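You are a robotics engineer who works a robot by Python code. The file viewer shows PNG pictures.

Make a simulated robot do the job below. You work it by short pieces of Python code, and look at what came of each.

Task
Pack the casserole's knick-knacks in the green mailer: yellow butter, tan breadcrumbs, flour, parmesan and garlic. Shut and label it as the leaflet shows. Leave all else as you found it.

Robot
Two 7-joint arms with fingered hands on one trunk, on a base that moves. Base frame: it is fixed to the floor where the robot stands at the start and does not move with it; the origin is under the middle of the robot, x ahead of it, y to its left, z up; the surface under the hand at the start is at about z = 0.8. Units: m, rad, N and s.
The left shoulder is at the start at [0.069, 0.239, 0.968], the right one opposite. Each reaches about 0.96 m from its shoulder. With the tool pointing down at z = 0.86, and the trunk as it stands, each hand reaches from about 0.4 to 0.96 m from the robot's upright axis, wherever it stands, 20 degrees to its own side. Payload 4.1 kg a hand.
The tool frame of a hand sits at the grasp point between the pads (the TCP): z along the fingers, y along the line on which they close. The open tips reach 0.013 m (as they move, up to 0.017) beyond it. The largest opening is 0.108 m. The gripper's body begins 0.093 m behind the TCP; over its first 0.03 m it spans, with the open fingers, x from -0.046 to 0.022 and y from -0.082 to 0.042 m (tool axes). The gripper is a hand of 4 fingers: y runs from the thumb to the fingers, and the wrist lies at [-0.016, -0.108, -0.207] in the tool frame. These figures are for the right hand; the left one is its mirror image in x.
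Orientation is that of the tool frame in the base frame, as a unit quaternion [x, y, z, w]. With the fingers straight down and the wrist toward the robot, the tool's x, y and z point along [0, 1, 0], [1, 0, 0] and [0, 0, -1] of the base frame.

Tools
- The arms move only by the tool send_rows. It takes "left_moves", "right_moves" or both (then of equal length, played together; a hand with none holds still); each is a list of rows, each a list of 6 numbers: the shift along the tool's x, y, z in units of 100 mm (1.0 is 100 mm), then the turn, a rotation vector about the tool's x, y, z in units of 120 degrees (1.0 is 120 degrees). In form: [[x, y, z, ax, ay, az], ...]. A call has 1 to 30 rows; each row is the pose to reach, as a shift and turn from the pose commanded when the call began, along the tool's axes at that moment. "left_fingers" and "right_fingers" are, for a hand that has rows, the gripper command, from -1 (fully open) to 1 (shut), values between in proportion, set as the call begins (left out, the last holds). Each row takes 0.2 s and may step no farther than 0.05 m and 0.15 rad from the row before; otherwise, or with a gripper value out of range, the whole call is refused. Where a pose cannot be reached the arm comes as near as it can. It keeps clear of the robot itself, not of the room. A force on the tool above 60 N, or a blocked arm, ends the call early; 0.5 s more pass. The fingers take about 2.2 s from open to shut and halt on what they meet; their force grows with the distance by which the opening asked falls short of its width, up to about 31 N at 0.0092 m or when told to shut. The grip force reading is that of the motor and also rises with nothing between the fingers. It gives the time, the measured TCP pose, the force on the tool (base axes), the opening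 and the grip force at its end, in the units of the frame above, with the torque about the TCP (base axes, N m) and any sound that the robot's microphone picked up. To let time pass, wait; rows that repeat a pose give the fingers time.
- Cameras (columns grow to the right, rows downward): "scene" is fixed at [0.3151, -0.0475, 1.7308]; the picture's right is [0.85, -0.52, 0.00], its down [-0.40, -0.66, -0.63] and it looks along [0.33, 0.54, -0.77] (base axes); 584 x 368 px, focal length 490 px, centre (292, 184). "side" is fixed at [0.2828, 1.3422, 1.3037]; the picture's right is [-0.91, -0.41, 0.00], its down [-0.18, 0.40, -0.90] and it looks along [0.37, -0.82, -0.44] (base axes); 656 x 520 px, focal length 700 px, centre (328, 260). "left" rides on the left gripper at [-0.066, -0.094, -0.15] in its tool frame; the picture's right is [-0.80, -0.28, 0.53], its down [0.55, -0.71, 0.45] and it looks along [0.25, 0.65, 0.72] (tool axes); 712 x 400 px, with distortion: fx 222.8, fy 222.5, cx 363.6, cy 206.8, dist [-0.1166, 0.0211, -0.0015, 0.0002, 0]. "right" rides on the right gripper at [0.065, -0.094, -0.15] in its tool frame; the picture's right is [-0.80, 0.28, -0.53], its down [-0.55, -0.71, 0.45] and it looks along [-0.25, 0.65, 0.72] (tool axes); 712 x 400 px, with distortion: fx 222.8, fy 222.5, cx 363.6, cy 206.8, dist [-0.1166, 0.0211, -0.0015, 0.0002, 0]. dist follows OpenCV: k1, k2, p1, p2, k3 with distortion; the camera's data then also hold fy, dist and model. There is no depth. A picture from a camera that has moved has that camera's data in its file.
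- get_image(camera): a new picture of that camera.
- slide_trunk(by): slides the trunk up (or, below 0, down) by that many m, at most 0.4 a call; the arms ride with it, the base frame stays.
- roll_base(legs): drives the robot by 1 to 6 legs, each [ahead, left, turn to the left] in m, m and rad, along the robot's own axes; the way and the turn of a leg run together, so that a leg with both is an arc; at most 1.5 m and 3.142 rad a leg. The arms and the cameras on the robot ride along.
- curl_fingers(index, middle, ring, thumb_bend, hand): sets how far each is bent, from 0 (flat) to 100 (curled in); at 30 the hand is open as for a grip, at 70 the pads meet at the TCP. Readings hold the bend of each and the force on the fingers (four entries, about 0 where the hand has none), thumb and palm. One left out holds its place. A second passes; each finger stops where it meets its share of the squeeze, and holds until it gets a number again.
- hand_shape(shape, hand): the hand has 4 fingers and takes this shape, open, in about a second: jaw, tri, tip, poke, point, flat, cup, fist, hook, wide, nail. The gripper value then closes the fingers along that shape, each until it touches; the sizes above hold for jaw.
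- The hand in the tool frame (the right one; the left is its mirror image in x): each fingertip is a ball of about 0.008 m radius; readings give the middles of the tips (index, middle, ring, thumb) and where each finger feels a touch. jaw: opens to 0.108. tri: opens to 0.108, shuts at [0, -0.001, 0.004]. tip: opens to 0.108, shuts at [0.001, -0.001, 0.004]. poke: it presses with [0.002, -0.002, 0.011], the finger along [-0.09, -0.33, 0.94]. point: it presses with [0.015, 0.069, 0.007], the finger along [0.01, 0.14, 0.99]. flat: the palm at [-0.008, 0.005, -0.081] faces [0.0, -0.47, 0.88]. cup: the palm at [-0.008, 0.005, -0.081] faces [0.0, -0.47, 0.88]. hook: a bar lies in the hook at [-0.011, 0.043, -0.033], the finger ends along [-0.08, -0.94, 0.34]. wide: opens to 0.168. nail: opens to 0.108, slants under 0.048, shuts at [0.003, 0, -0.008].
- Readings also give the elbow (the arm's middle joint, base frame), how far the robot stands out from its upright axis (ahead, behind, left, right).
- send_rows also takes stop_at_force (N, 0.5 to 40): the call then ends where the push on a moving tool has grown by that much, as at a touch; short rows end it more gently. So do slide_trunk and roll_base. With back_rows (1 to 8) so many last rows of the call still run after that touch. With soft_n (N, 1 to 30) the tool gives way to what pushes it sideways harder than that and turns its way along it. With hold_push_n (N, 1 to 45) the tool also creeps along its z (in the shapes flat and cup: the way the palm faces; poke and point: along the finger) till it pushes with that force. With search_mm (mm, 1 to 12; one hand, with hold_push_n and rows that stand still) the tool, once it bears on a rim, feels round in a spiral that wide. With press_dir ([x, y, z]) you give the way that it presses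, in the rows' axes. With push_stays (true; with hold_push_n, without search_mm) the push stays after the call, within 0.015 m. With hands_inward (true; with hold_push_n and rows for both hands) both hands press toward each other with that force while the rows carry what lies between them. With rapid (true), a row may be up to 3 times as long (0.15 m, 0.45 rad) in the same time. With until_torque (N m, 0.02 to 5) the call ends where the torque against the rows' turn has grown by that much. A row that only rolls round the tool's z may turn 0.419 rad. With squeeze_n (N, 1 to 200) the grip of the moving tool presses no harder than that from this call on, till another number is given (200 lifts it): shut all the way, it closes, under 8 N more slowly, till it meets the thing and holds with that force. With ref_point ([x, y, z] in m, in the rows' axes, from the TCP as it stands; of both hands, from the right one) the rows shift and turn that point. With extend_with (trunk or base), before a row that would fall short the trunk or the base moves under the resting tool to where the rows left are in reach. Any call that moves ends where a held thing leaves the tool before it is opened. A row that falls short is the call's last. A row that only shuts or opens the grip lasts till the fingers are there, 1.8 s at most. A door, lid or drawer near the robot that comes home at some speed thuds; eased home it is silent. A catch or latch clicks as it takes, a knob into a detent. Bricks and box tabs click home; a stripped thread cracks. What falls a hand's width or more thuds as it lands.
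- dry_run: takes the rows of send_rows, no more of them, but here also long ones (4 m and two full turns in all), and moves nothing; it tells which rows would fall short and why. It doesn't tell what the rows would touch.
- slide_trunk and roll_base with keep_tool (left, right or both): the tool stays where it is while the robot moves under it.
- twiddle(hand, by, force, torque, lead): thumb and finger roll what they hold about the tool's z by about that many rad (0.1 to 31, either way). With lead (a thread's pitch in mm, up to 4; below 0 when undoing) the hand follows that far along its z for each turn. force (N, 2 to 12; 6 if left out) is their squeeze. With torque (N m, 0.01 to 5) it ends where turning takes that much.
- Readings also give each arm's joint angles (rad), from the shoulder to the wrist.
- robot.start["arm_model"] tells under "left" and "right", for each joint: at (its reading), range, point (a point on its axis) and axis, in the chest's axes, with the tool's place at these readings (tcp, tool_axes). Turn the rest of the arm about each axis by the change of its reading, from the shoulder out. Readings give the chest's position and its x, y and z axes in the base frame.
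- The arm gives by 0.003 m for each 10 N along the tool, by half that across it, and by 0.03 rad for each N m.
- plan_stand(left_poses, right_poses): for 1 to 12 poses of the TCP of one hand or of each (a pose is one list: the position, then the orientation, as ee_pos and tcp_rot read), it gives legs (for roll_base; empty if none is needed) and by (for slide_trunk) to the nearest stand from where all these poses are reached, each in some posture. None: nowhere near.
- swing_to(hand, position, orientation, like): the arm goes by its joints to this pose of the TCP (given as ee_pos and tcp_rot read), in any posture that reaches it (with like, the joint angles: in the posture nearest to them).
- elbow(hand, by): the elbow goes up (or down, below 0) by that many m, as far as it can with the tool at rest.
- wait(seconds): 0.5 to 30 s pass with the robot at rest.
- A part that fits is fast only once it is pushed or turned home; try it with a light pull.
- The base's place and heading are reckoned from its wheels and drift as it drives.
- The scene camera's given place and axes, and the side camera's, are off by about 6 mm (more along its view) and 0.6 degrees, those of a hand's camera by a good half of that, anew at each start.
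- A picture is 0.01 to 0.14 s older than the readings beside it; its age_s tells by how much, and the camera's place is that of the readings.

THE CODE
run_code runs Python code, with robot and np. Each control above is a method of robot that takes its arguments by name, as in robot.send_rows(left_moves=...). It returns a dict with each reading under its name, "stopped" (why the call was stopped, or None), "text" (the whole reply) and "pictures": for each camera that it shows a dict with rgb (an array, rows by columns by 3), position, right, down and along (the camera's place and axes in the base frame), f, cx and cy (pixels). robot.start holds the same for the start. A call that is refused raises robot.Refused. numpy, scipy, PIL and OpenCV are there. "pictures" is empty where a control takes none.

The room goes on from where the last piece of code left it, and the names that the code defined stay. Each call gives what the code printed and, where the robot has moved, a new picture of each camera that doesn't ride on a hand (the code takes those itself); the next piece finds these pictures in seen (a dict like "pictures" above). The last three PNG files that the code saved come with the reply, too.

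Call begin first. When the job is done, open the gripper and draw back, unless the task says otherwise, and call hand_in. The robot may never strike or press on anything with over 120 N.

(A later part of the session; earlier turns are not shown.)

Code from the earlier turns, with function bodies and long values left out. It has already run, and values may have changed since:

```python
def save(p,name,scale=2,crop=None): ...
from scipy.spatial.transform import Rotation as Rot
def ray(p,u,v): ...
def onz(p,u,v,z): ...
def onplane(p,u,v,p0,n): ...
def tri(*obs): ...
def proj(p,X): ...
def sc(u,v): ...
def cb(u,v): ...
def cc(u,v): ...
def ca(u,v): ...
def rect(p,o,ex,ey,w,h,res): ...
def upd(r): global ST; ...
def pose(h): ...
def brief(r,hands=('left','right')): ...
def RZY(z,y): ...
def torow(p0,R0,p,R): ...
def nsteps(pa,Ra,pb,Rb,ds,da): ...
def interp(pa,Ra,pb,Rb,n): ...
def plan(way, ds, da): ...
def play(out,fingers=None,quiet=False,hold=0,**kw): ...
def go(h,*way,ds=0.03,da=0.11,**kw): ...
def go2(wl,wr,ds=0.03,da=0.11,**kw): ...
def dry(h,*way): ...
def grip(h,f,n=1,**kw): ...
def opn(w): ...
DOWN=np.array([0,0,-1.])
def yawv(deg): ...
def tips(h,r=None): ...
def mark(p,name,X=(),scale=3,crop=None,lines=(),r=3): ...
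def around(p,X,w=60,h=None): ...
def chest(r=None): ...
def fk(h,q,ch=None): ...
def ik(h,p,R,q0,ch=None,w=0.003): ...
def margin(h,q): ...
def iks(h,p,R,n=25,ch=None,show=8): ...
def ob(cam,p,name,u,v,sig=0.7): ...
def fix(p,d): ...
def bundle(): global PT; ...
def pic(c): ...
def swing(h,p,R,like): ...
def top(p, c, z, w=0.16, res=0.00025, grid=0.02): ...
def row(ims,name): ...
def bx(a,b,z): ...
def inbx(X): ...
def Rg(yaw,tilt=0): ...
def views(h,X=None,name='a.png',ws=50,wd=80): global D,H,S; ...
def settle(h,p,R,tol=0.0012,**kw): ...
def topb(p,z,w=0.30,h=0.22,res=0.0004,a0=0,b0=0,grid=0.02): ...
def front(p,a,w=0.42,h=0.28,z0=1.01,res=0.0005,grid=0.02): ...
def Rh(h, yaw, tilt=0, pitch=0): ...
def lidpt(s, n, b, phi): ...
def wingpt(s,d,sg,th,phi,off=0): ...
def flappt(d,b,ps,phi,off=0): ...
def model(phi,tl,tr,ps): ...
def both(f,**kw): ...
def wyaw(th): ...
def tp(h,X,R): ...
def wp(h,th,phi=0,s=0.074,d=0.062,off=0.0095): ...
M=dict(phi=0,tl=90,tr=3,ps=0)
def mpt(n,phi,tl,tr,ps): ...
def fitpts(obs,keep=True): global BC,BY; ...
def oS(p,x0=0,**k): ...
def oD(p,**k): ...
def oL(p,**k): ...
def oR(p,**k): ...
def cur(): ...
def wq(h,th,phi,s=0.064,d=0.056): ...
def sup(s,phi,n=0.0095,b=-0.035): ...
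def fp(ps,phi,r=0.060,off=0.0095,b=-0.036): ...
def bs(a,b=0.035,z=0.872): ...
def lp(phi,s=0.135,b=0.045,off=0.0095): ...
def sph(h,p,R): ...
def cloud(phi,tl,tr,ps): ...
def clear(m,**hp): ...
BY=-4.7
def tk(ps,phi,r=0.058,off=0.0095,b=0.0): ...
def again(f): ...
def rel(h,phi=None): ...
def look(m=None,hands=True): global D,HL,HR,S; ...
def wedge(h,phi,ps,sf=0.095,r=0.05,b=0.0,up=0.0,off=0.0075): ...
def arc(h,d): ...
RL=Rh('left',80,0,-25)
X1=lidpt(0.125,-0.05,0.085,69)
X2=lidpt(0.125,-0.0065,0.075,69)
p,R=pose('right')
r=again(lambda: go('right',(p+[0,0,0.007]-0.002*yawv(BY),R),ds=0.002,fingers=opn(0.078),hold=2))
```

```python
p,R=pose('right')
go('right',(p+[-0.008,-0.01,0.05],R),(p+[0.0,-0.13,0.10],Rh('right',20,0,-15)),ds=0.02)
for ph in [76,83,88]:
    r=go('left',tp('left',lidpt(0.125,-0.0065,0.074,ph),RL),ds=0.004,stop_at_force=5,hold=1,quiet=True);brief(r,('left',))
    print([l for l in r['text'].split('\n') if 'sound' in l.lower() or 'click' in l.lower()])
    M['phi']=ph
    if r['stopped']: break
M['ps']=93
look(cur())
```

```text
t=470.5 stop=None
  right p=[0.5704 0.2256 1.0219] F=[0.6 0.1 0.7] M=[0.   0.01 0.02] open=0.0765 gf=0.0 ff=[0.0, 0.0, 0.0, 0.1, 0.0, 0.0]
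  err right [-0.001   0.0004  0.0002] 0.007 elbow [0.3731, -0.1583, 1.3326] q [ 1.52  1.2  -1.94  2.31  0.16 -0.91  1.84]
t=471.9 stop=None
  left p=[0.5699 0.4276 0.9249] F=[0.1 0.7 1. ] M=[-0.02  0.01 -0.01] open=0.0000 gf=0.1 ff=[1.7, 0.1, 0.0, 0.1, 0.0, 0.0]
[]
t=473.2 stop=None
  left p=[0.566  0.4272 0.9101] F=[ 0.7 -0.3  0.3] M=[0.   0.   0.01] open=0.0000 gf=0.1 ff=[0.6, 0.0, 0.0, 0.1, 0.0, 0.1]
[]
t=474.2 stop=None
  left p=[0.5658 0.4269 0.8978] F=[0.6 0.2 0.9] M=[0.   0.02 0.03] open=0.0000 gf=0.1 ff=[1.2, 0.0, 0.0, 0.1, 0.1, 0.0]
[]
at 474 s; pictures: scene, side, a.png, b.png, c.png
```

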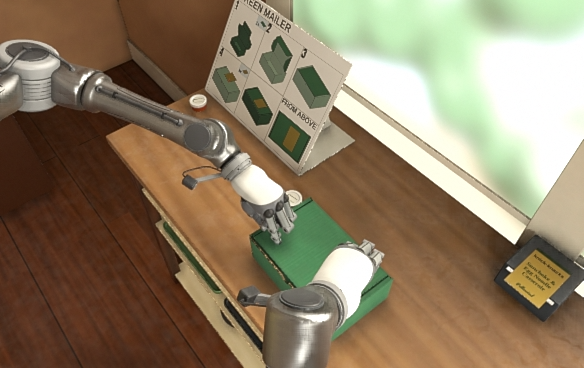

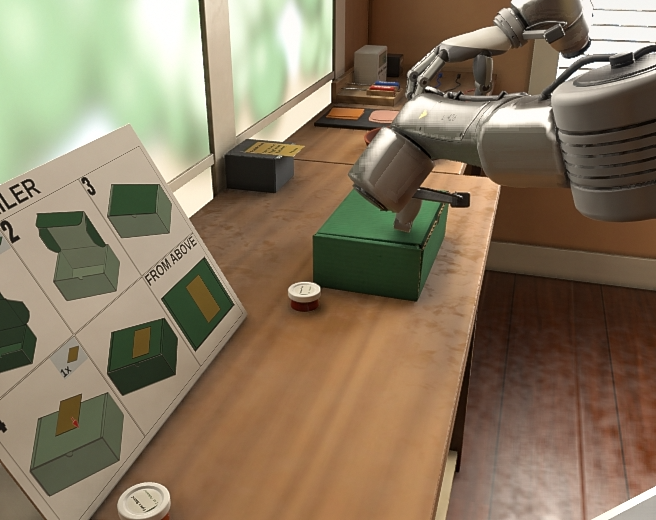

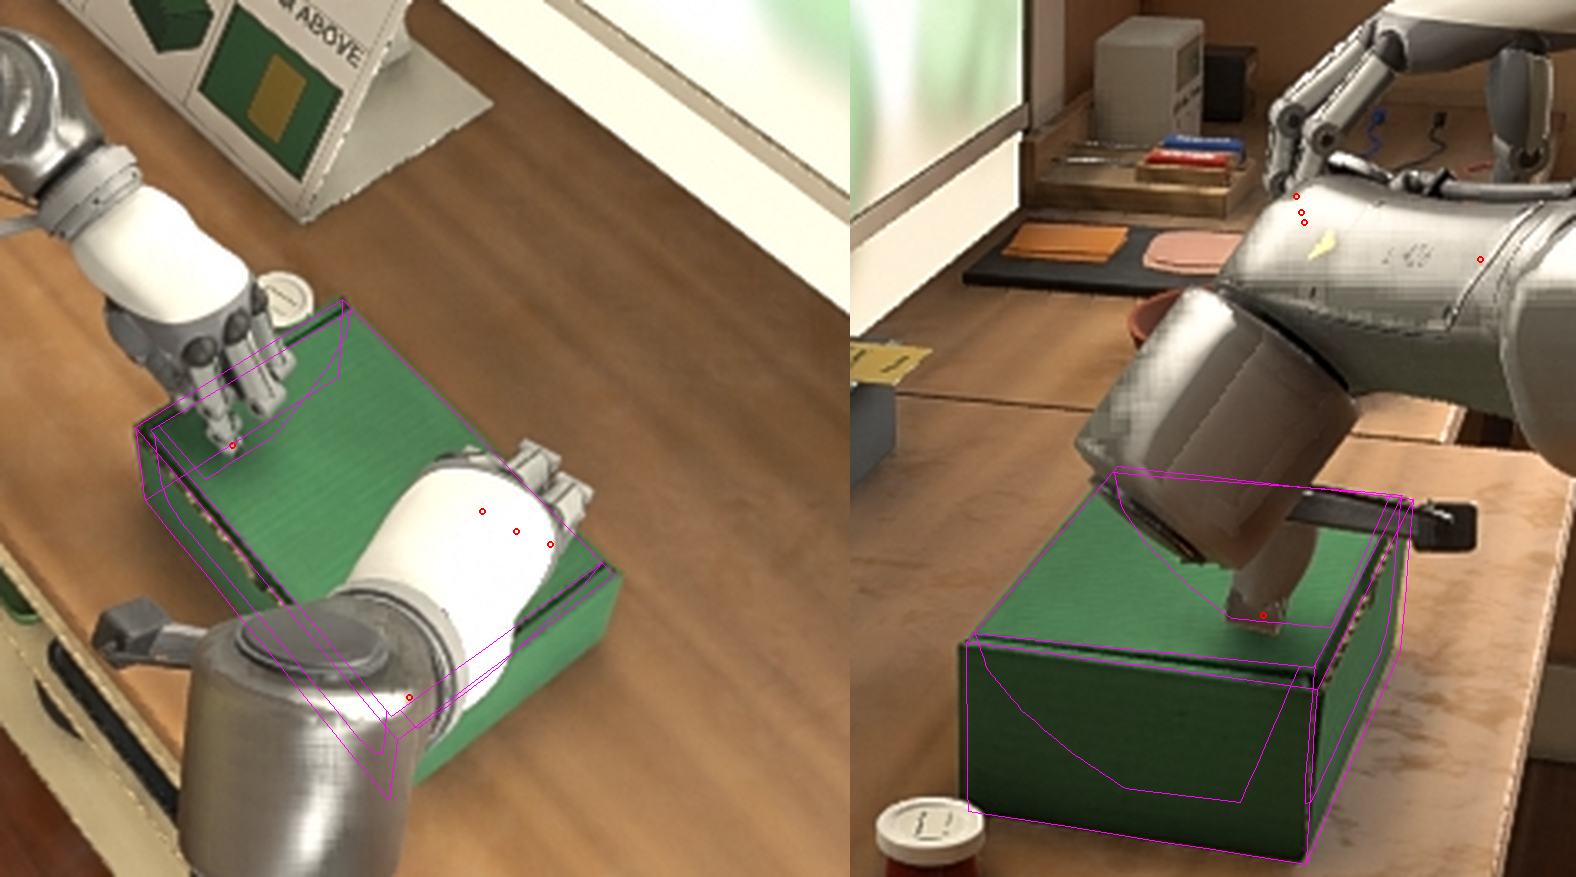

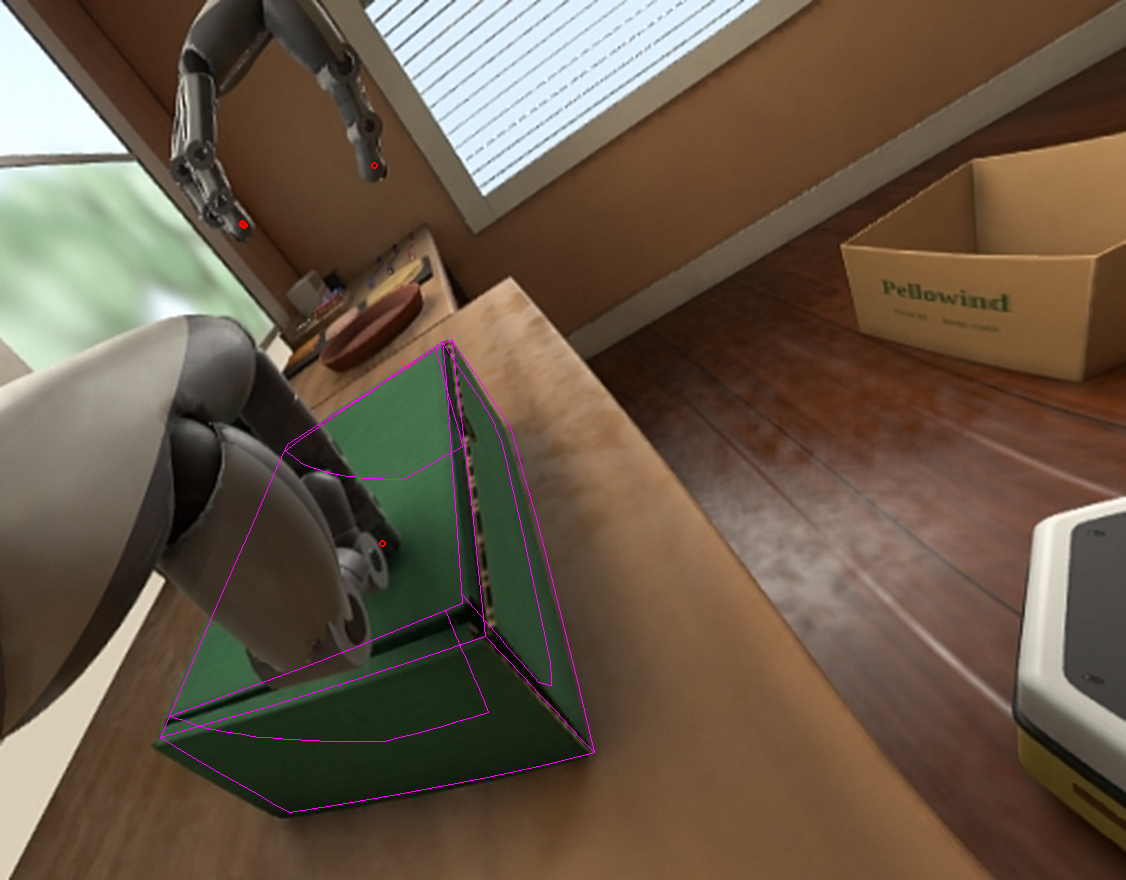

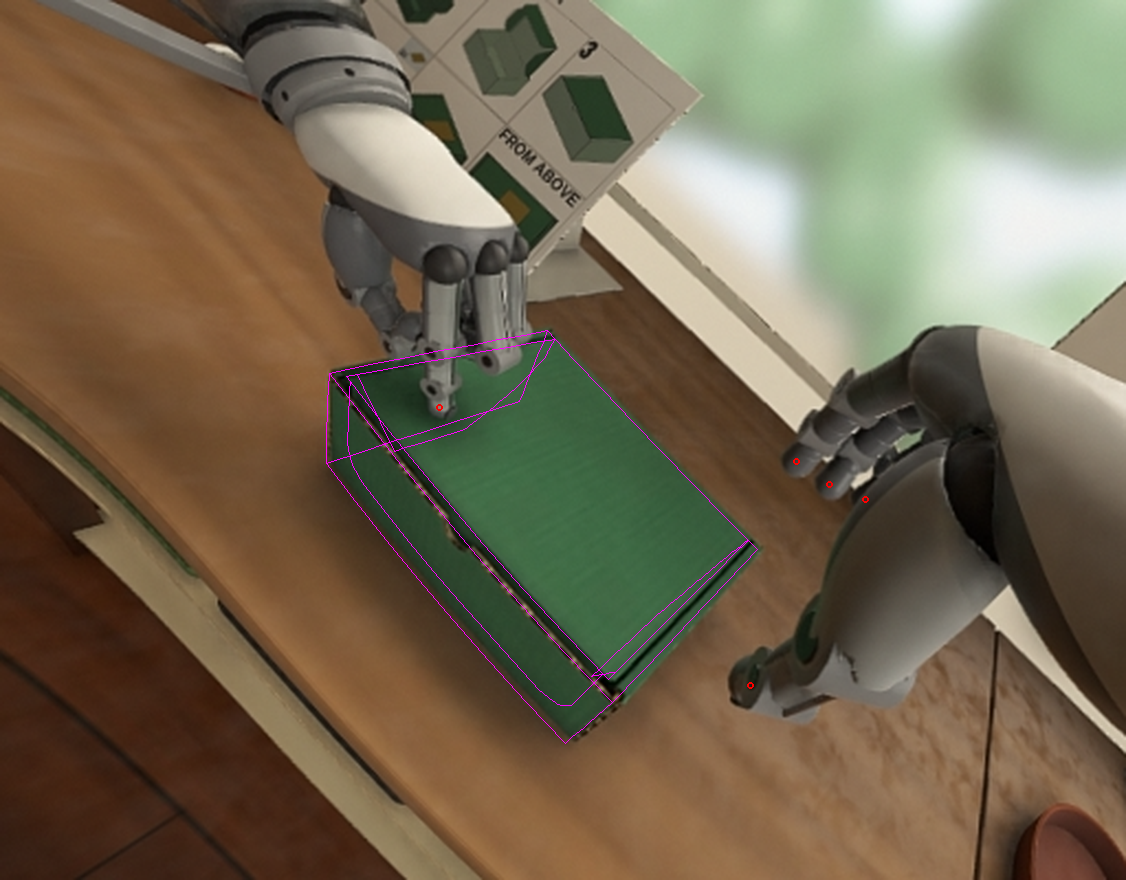

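```python
r=go('left',tp('left',lidpt(0.125,-0.0065,0.074,94),RL),ds=0.002,stop_at_force=6,hold=1)
print(r['text'])
print(tips('left')[0])
M['phi']=90;M['ps']=90
look(cur())
```

```text
t=476.0 stop=stopped in row 6 (left hand): the force on the tool changed by as much as was asked; the commanded pose now lies on the row's line, as far along as the tool got
  left p=[0.565  0.4265 0.8916] F=[0.8 0.8 1.3] M=[ 0.01 -0.02 -0.02] open=0.0000 gf=0.0 ff=[1.0, 0.0, 0.0, 0.0, 0.0, 0.0]
  err left [ 0.0006 -0.0002  0.0057] 0.002 elbow [0.2749, 0.8066, 1.1581] q [ 1.02  0.88 -1.25  1.71  2.13 -0.46 -0.99]
time_s: 476.0
left_ee_pos: [0.565, 0.4265, 0.8916]
left_tcp_rot: [0.967, 0.133, 0.03, 0.214]
left_wrist_force: [0.8, 0.8, 1.3]
left_moment: [0.01, -0.02, -0.02]
left_opening: 0.0
left_grasp_force: 0.0
left_shape: poke
left_bend: [71.0, 93.0, 95.0, 100.0]
left_finger forces: [1.0, 0.0, 0.0, 0.0, 0.0, 0.0]
left_fingertips: [[-0.0019, 0.0005, 0.0029], [0.0099, -0.0046, -0.0513], [0.0273, -0.0082, -0.0597], [-0.0064, -0.0035, -0.0435]]
left_touch: [[-0.0017, -0.0028, 0.0092], -, -, -]
left_joint angles: [1.023, 0.881, -1.253, 1.712, 2.128, -0.464, -0.993]
left_elbow: [0.2749, 0.8066, 1.1581]
right_ee_pos: [0.5694, 0.2259, 1.0204]
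right_tcp_rot: [0.53, 0.838, 0.111, 0.067]
right_wrist_force: [0.0, 0.3, 0.3]
right_moment: [0.01, -0.02, -0.03]
right_opening: 0.0765
right_grasp_force: 0.0
right_shape: jaw
right_bend: [41.0, 41.0, 41.0, 42.0]
right_finger forces: [0.1, 0.0, 0.1, 0.1, 0.0, 0.1]
right_fingertips: [[0.0091, 0.0466, 0.0037], [-0.0093, 0.0458, 0.0032], [-0.0269, 0.0471, -0.0006], [-0.0048, -0.0469, 0.0022]]
right_joint angles: [1.511, 1.201, -1.941, 2.311, 0.157, -0.908, 1.843]
right_elbow: [0.3731, -0.1583, 1.3326]
left joints allow a turn about the tool's z of: [2.793, -1.047]
trunk travel left (down, up): [-0.762, 0.178]
robot x, y, heading: [-0.0457, 0.3001, 0.134]
stands out: [0.665, 0.289, 0.533, 0.592]
chest position: [-0.0362, 0.3004, 1.2551]
chest axes: [[0.9916, 0.1292, -0.0041], [-0.1292, 0.9916, 0.0002], [0.0041, 0.0003, 1.0]]
stopped in row 6 (left hand): the force on the tool changed by as much as was asked; the commanded pose now lies on the row's line, as far along as the tool got
[0.5636 0.4244 0.8892]
at 476 s; pictures: scene, side, a.png, b.png, c.png
```

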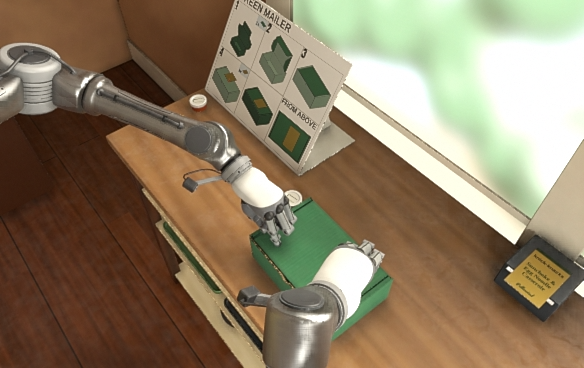

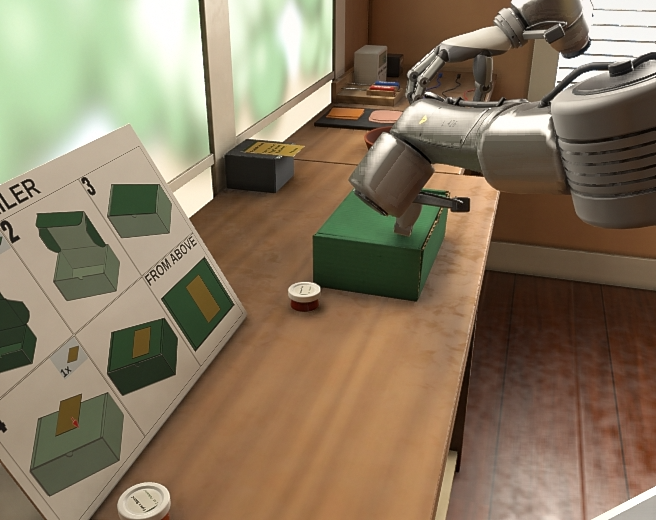

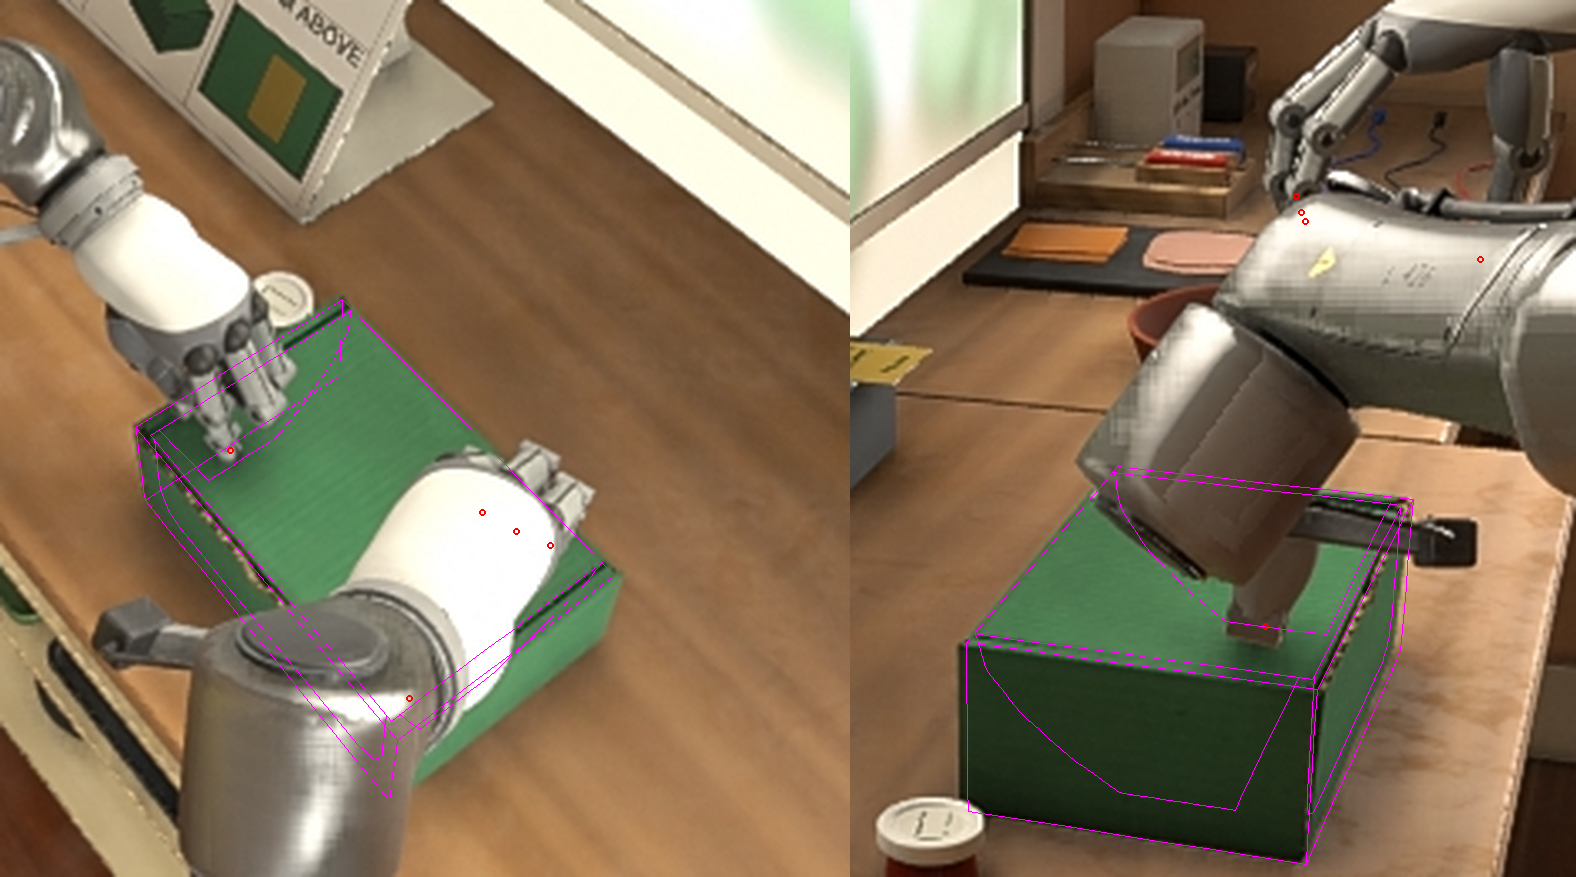

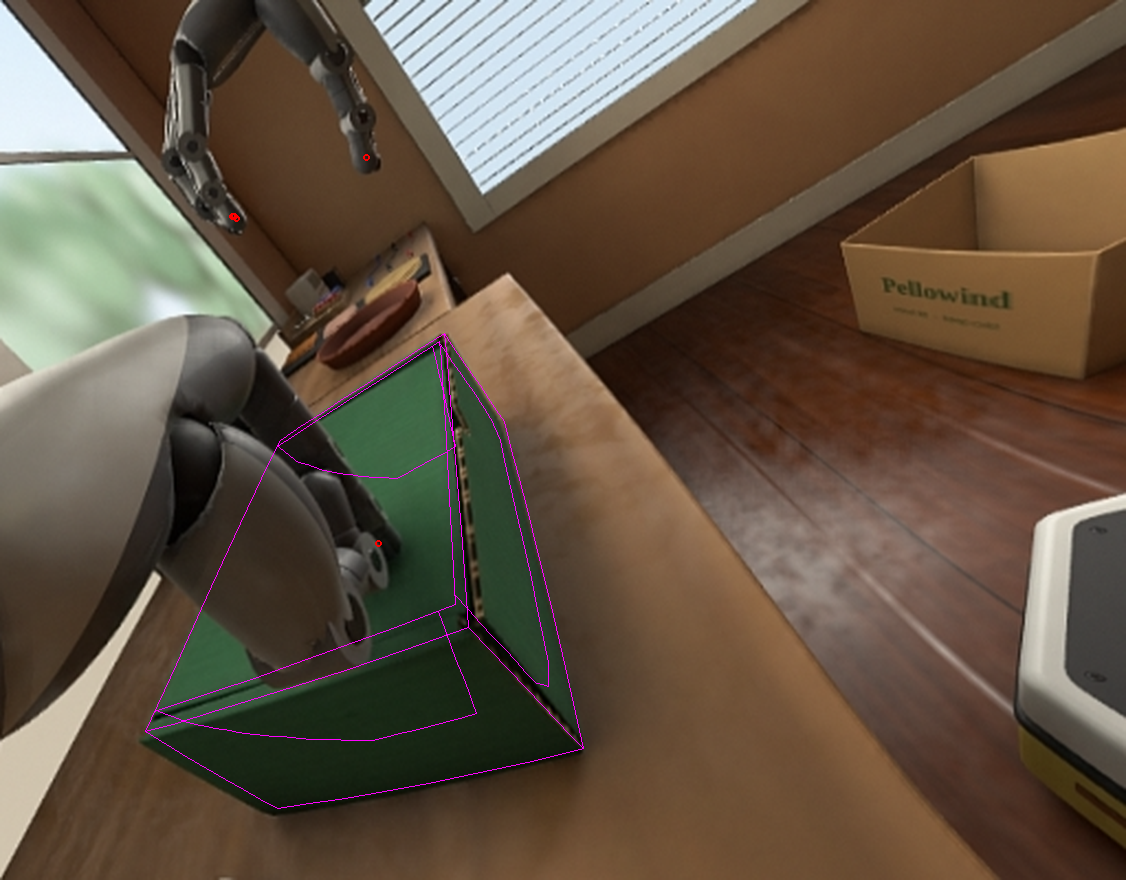

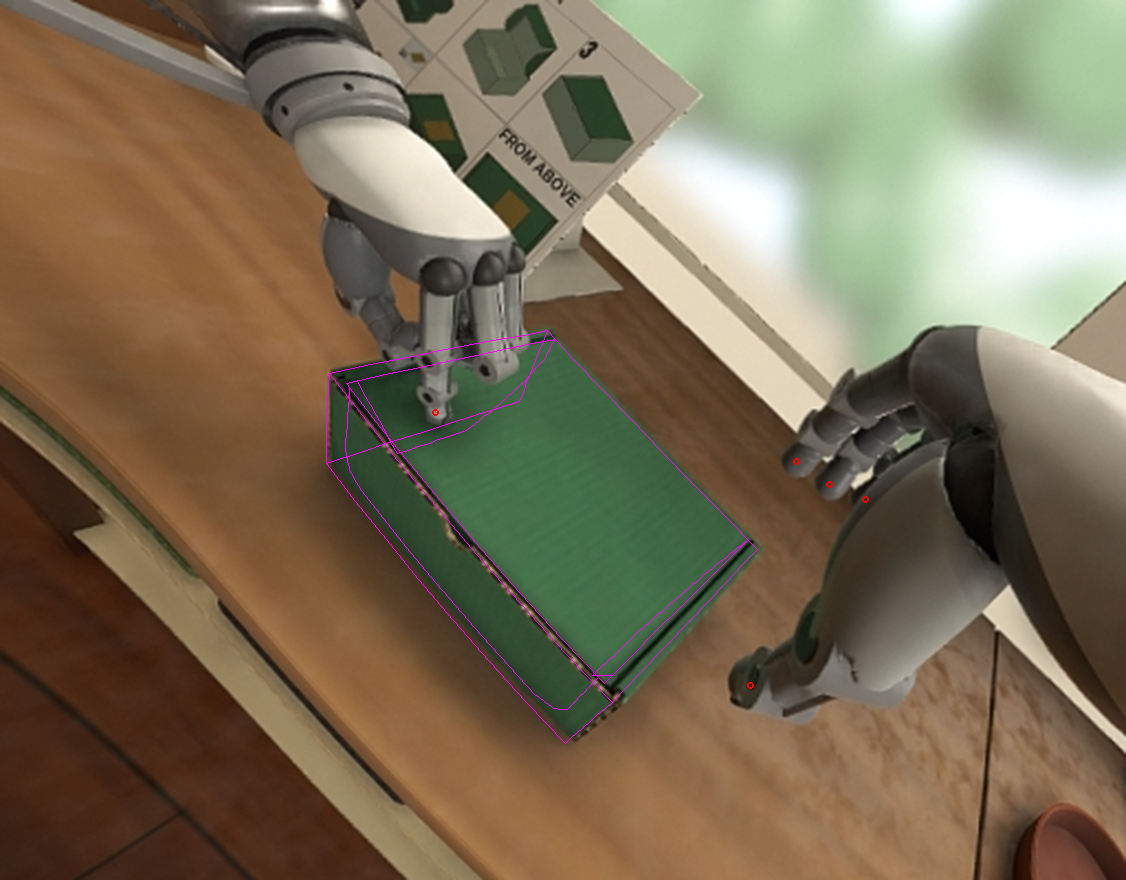

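```python
go('left',tp('left',bx(-0.05,0.074,0.91),RL),ds=0.004,quiet=True)
RL2=Rh('left',80,0,-10)
go('left',tp('left',bx(-0.055,0.0,0.91),RL2),quiet=True)
log=[]
for z in [0.897,0.894,0.892,0.890,0.888,0.886]:
    r=go('left',tp('left',bx(-0.055,0.0,z),RL2),ds=0.004,stop_at_force=7,hold=2,quiet=True)
    print(z,tips('left')[0],r['left_wrist_force'],r['left_finger forces'][0],[l for l in r['text'].split('\n') if 'sound' in l.lower() or 'click' in l.lower()])
    if r['stopped'] or r['left_finger forces'][0]>6: break
go('left',tp('left',bx(-0.055,0.0,0.92),RL2),ds=0.004,quiet=True)
go('left',tp('left',bx(-0.02,0.14,1.0),RL),quiet=True)
r=upd(robot.wait(seconds=3))
look(cur())
```

```text
0.897 [0.5594 0.3505 0.8962] [-0.9, 0.4, 0.0] 0.0 []
0.894 [0.5612 0.3521 0.8944] [-0.8, -0.8, 0.1] 0.1 []
0.892 [0.5599 0.3518 0.8937] [-0.8, -0.8, 0.2] 0.0 []
0.89 [0.5602 0.3502 0.89  ] [0.2, -0.4, 0.0] 0.0 []
0.888 [0.5594 0.351  0.8907] [-1.4, 0.5, 4.1] 4.2 []
t=485.5 stop=stopped in row 4 (left hand): the force on the tool changed by as much as was asked; the commanded pose now lies on the row's line, as far along as the tool got
  left p=[0.5634 0.3507 0.8936] F=[-0.5  0.4  3.4] M=[-0.01  0.05  0.  ] open=0.0000 gf=0.1 ff=[2.8, 0.0, 0.1, 0.0, 0.0, 0.1]
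  err left [ 0.0003 -0.0007  0.0045] 0.005 elbow [0.3647, 0.7121, 1.2843] q [ 1.54  0.7  -1.88  1.78  1.77 -0.16 -0.27]
0.886 [0.5618 0.3488 0.8902] [-0.5, 0.4, 3.4] 2.8 []
at 493 s; pictures: scene, side, a.png, b.png, c.png
```

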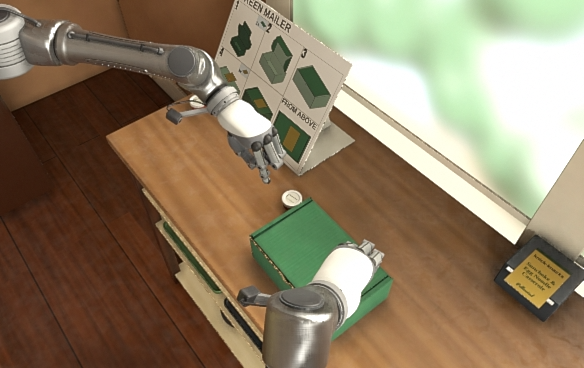

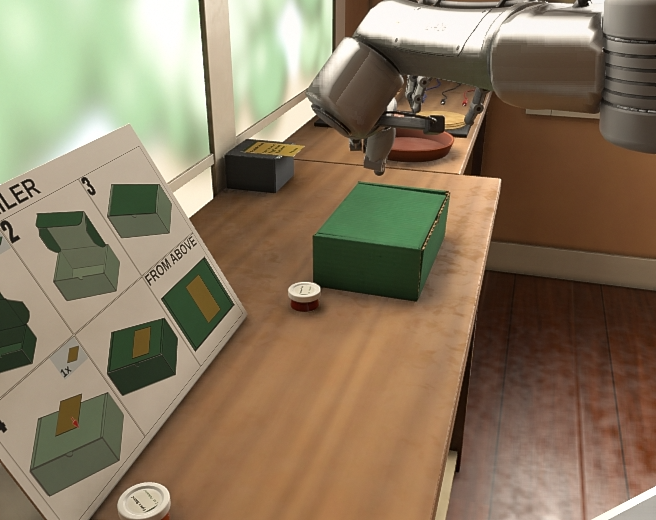

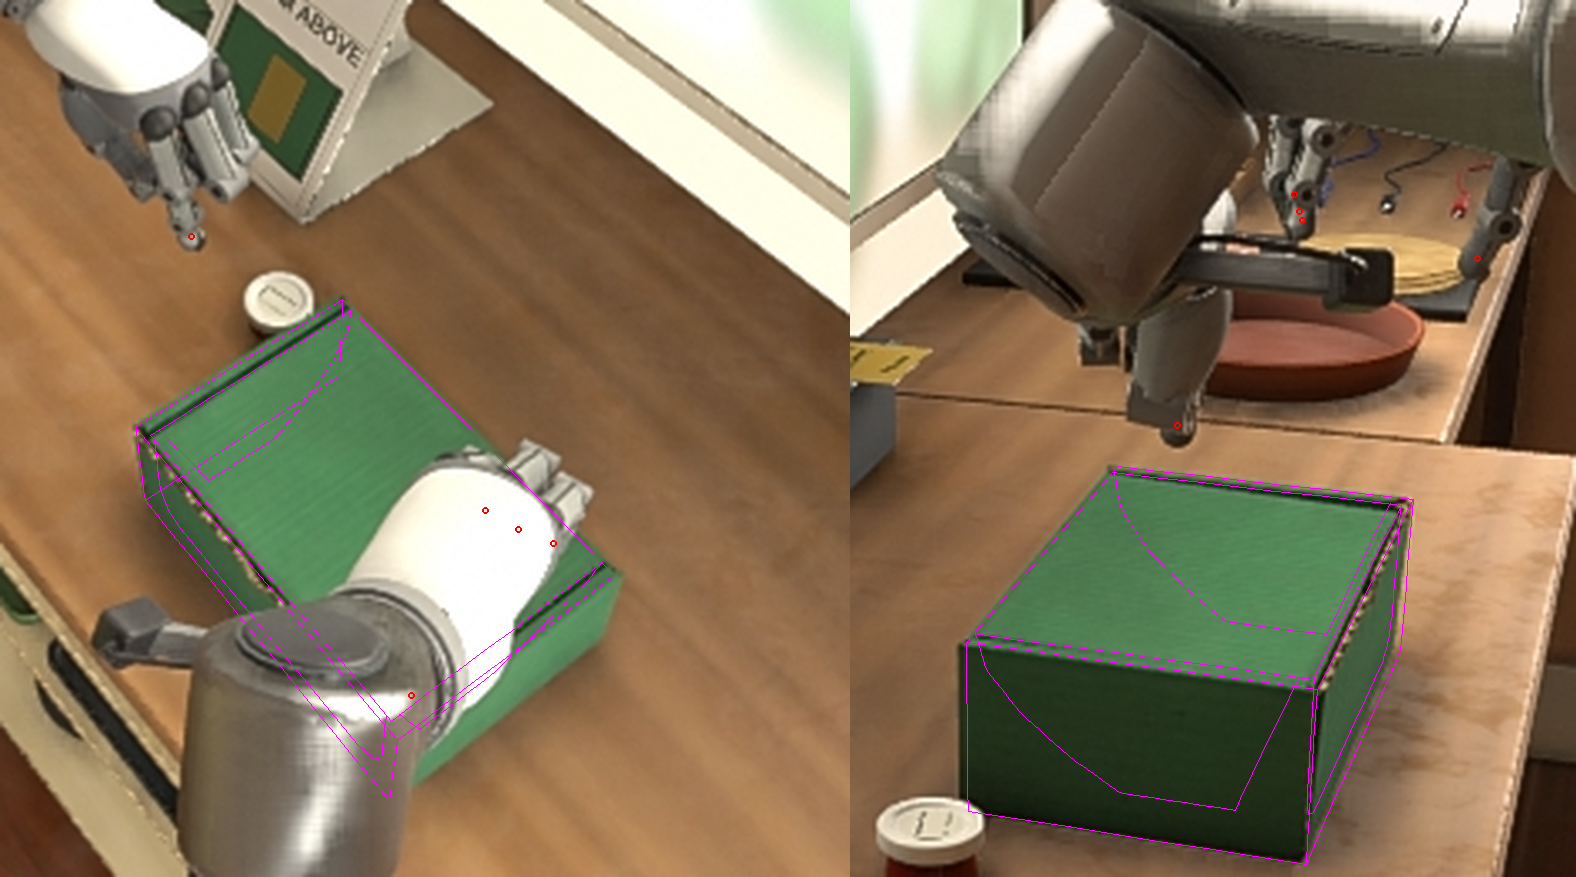

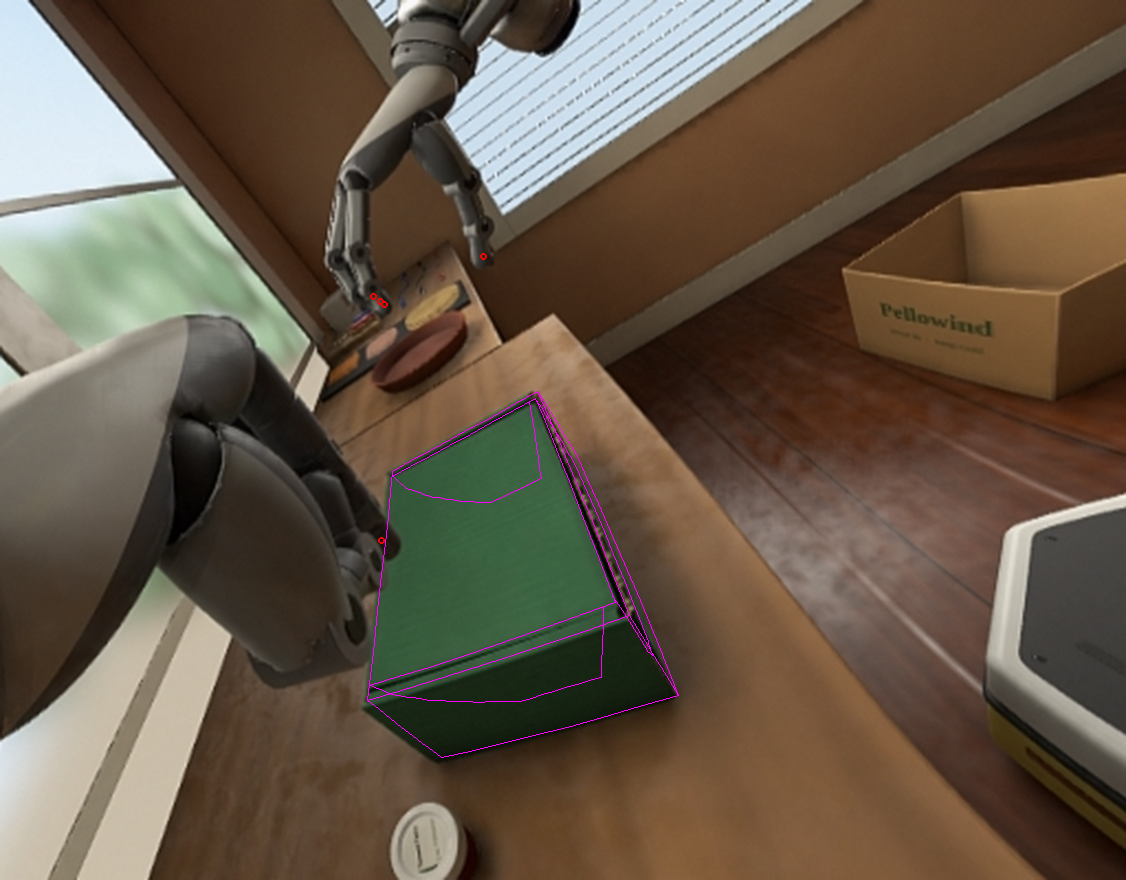

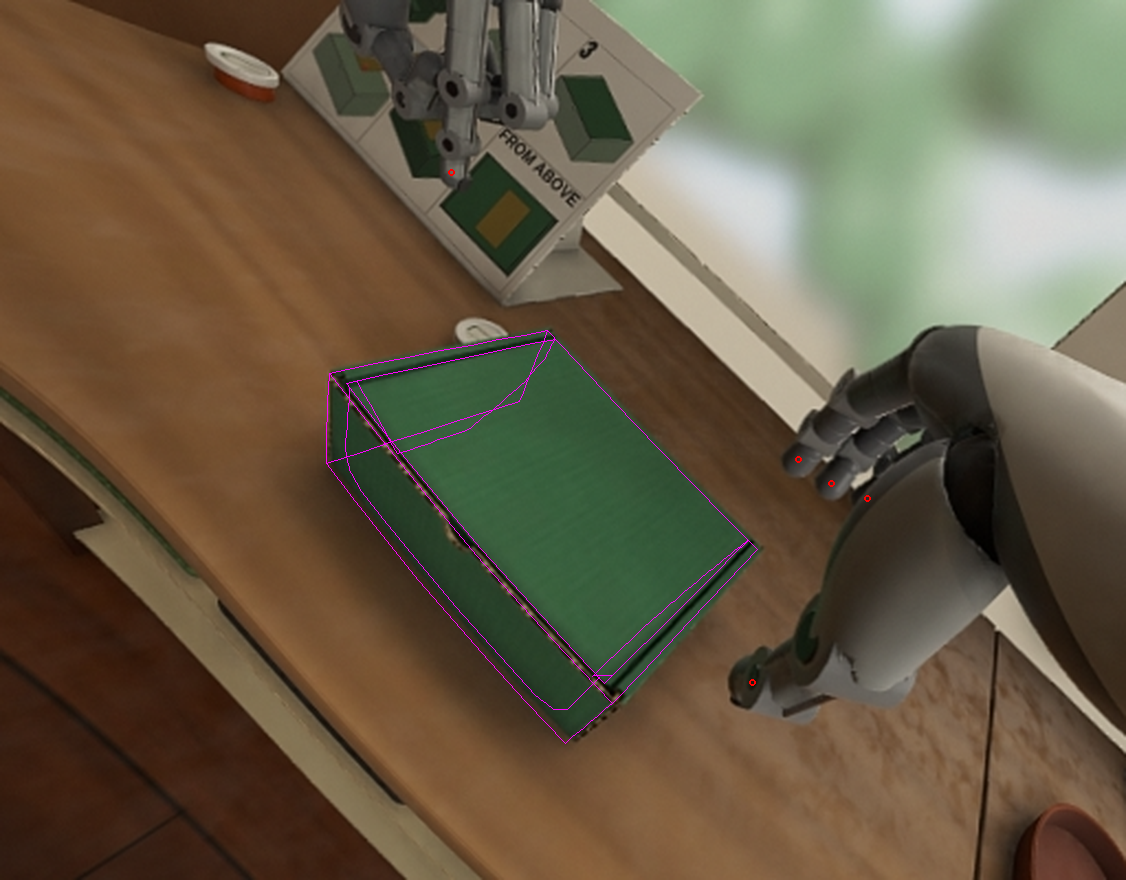

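```python
Rv=RZY(DOWN,yawv(15))*Rot.from_rotvec([np.radians(-20),0,0])
dry('right',((0.68,0.08,1.02),Rv),((0.80,0.0,0.93),Rv))
go('right',((0.68,0.08,1.02),Rv),((0.80,0.0,0.93),Rv))
V1=pic('right');S=pic('scene');D=pic('side')
LC=np.array([(0.894,0.129,0.874),(0.908,0.055,0.874),(1.017,0.075,0.874),(1.001,0.146,0.874)])
mark(V1,'c.png',LC,3,(120,0,480,300))
row([mark(S,None,LC,8,(484,225,584,330)),mark(D,None,LC,8,(215,115,320,220))],'a.png')
```

```text
every row is in reach
right fingertips at the last pose, as now bent (base frame): [[0.84, 0.022, 0.941], [0.845, 0.004, 0.941], [0.849, -0.013, 0.945], [0.759, -0.015, 0.91]]
t=496.0 stop=None
  right p=[0.7982 0.0006 0.9273] F=[0.7 0.2 0. ] M=[-0.02  0.02  0.03] open=0.0765 gf=0.0 ff=[0.1, 0.1, 0.0, 0.0, 0.0, 0.1]
  err right [-0.0018  0.0006 -0.0027] 0.004 elbow [0.3513, -0.1867, 1.231] q [ 1.13  1.19 -1.68  1.36 -0.09 -0.19  1.92]
at 496 s; pictures: scene, side, c.png, a.png
```

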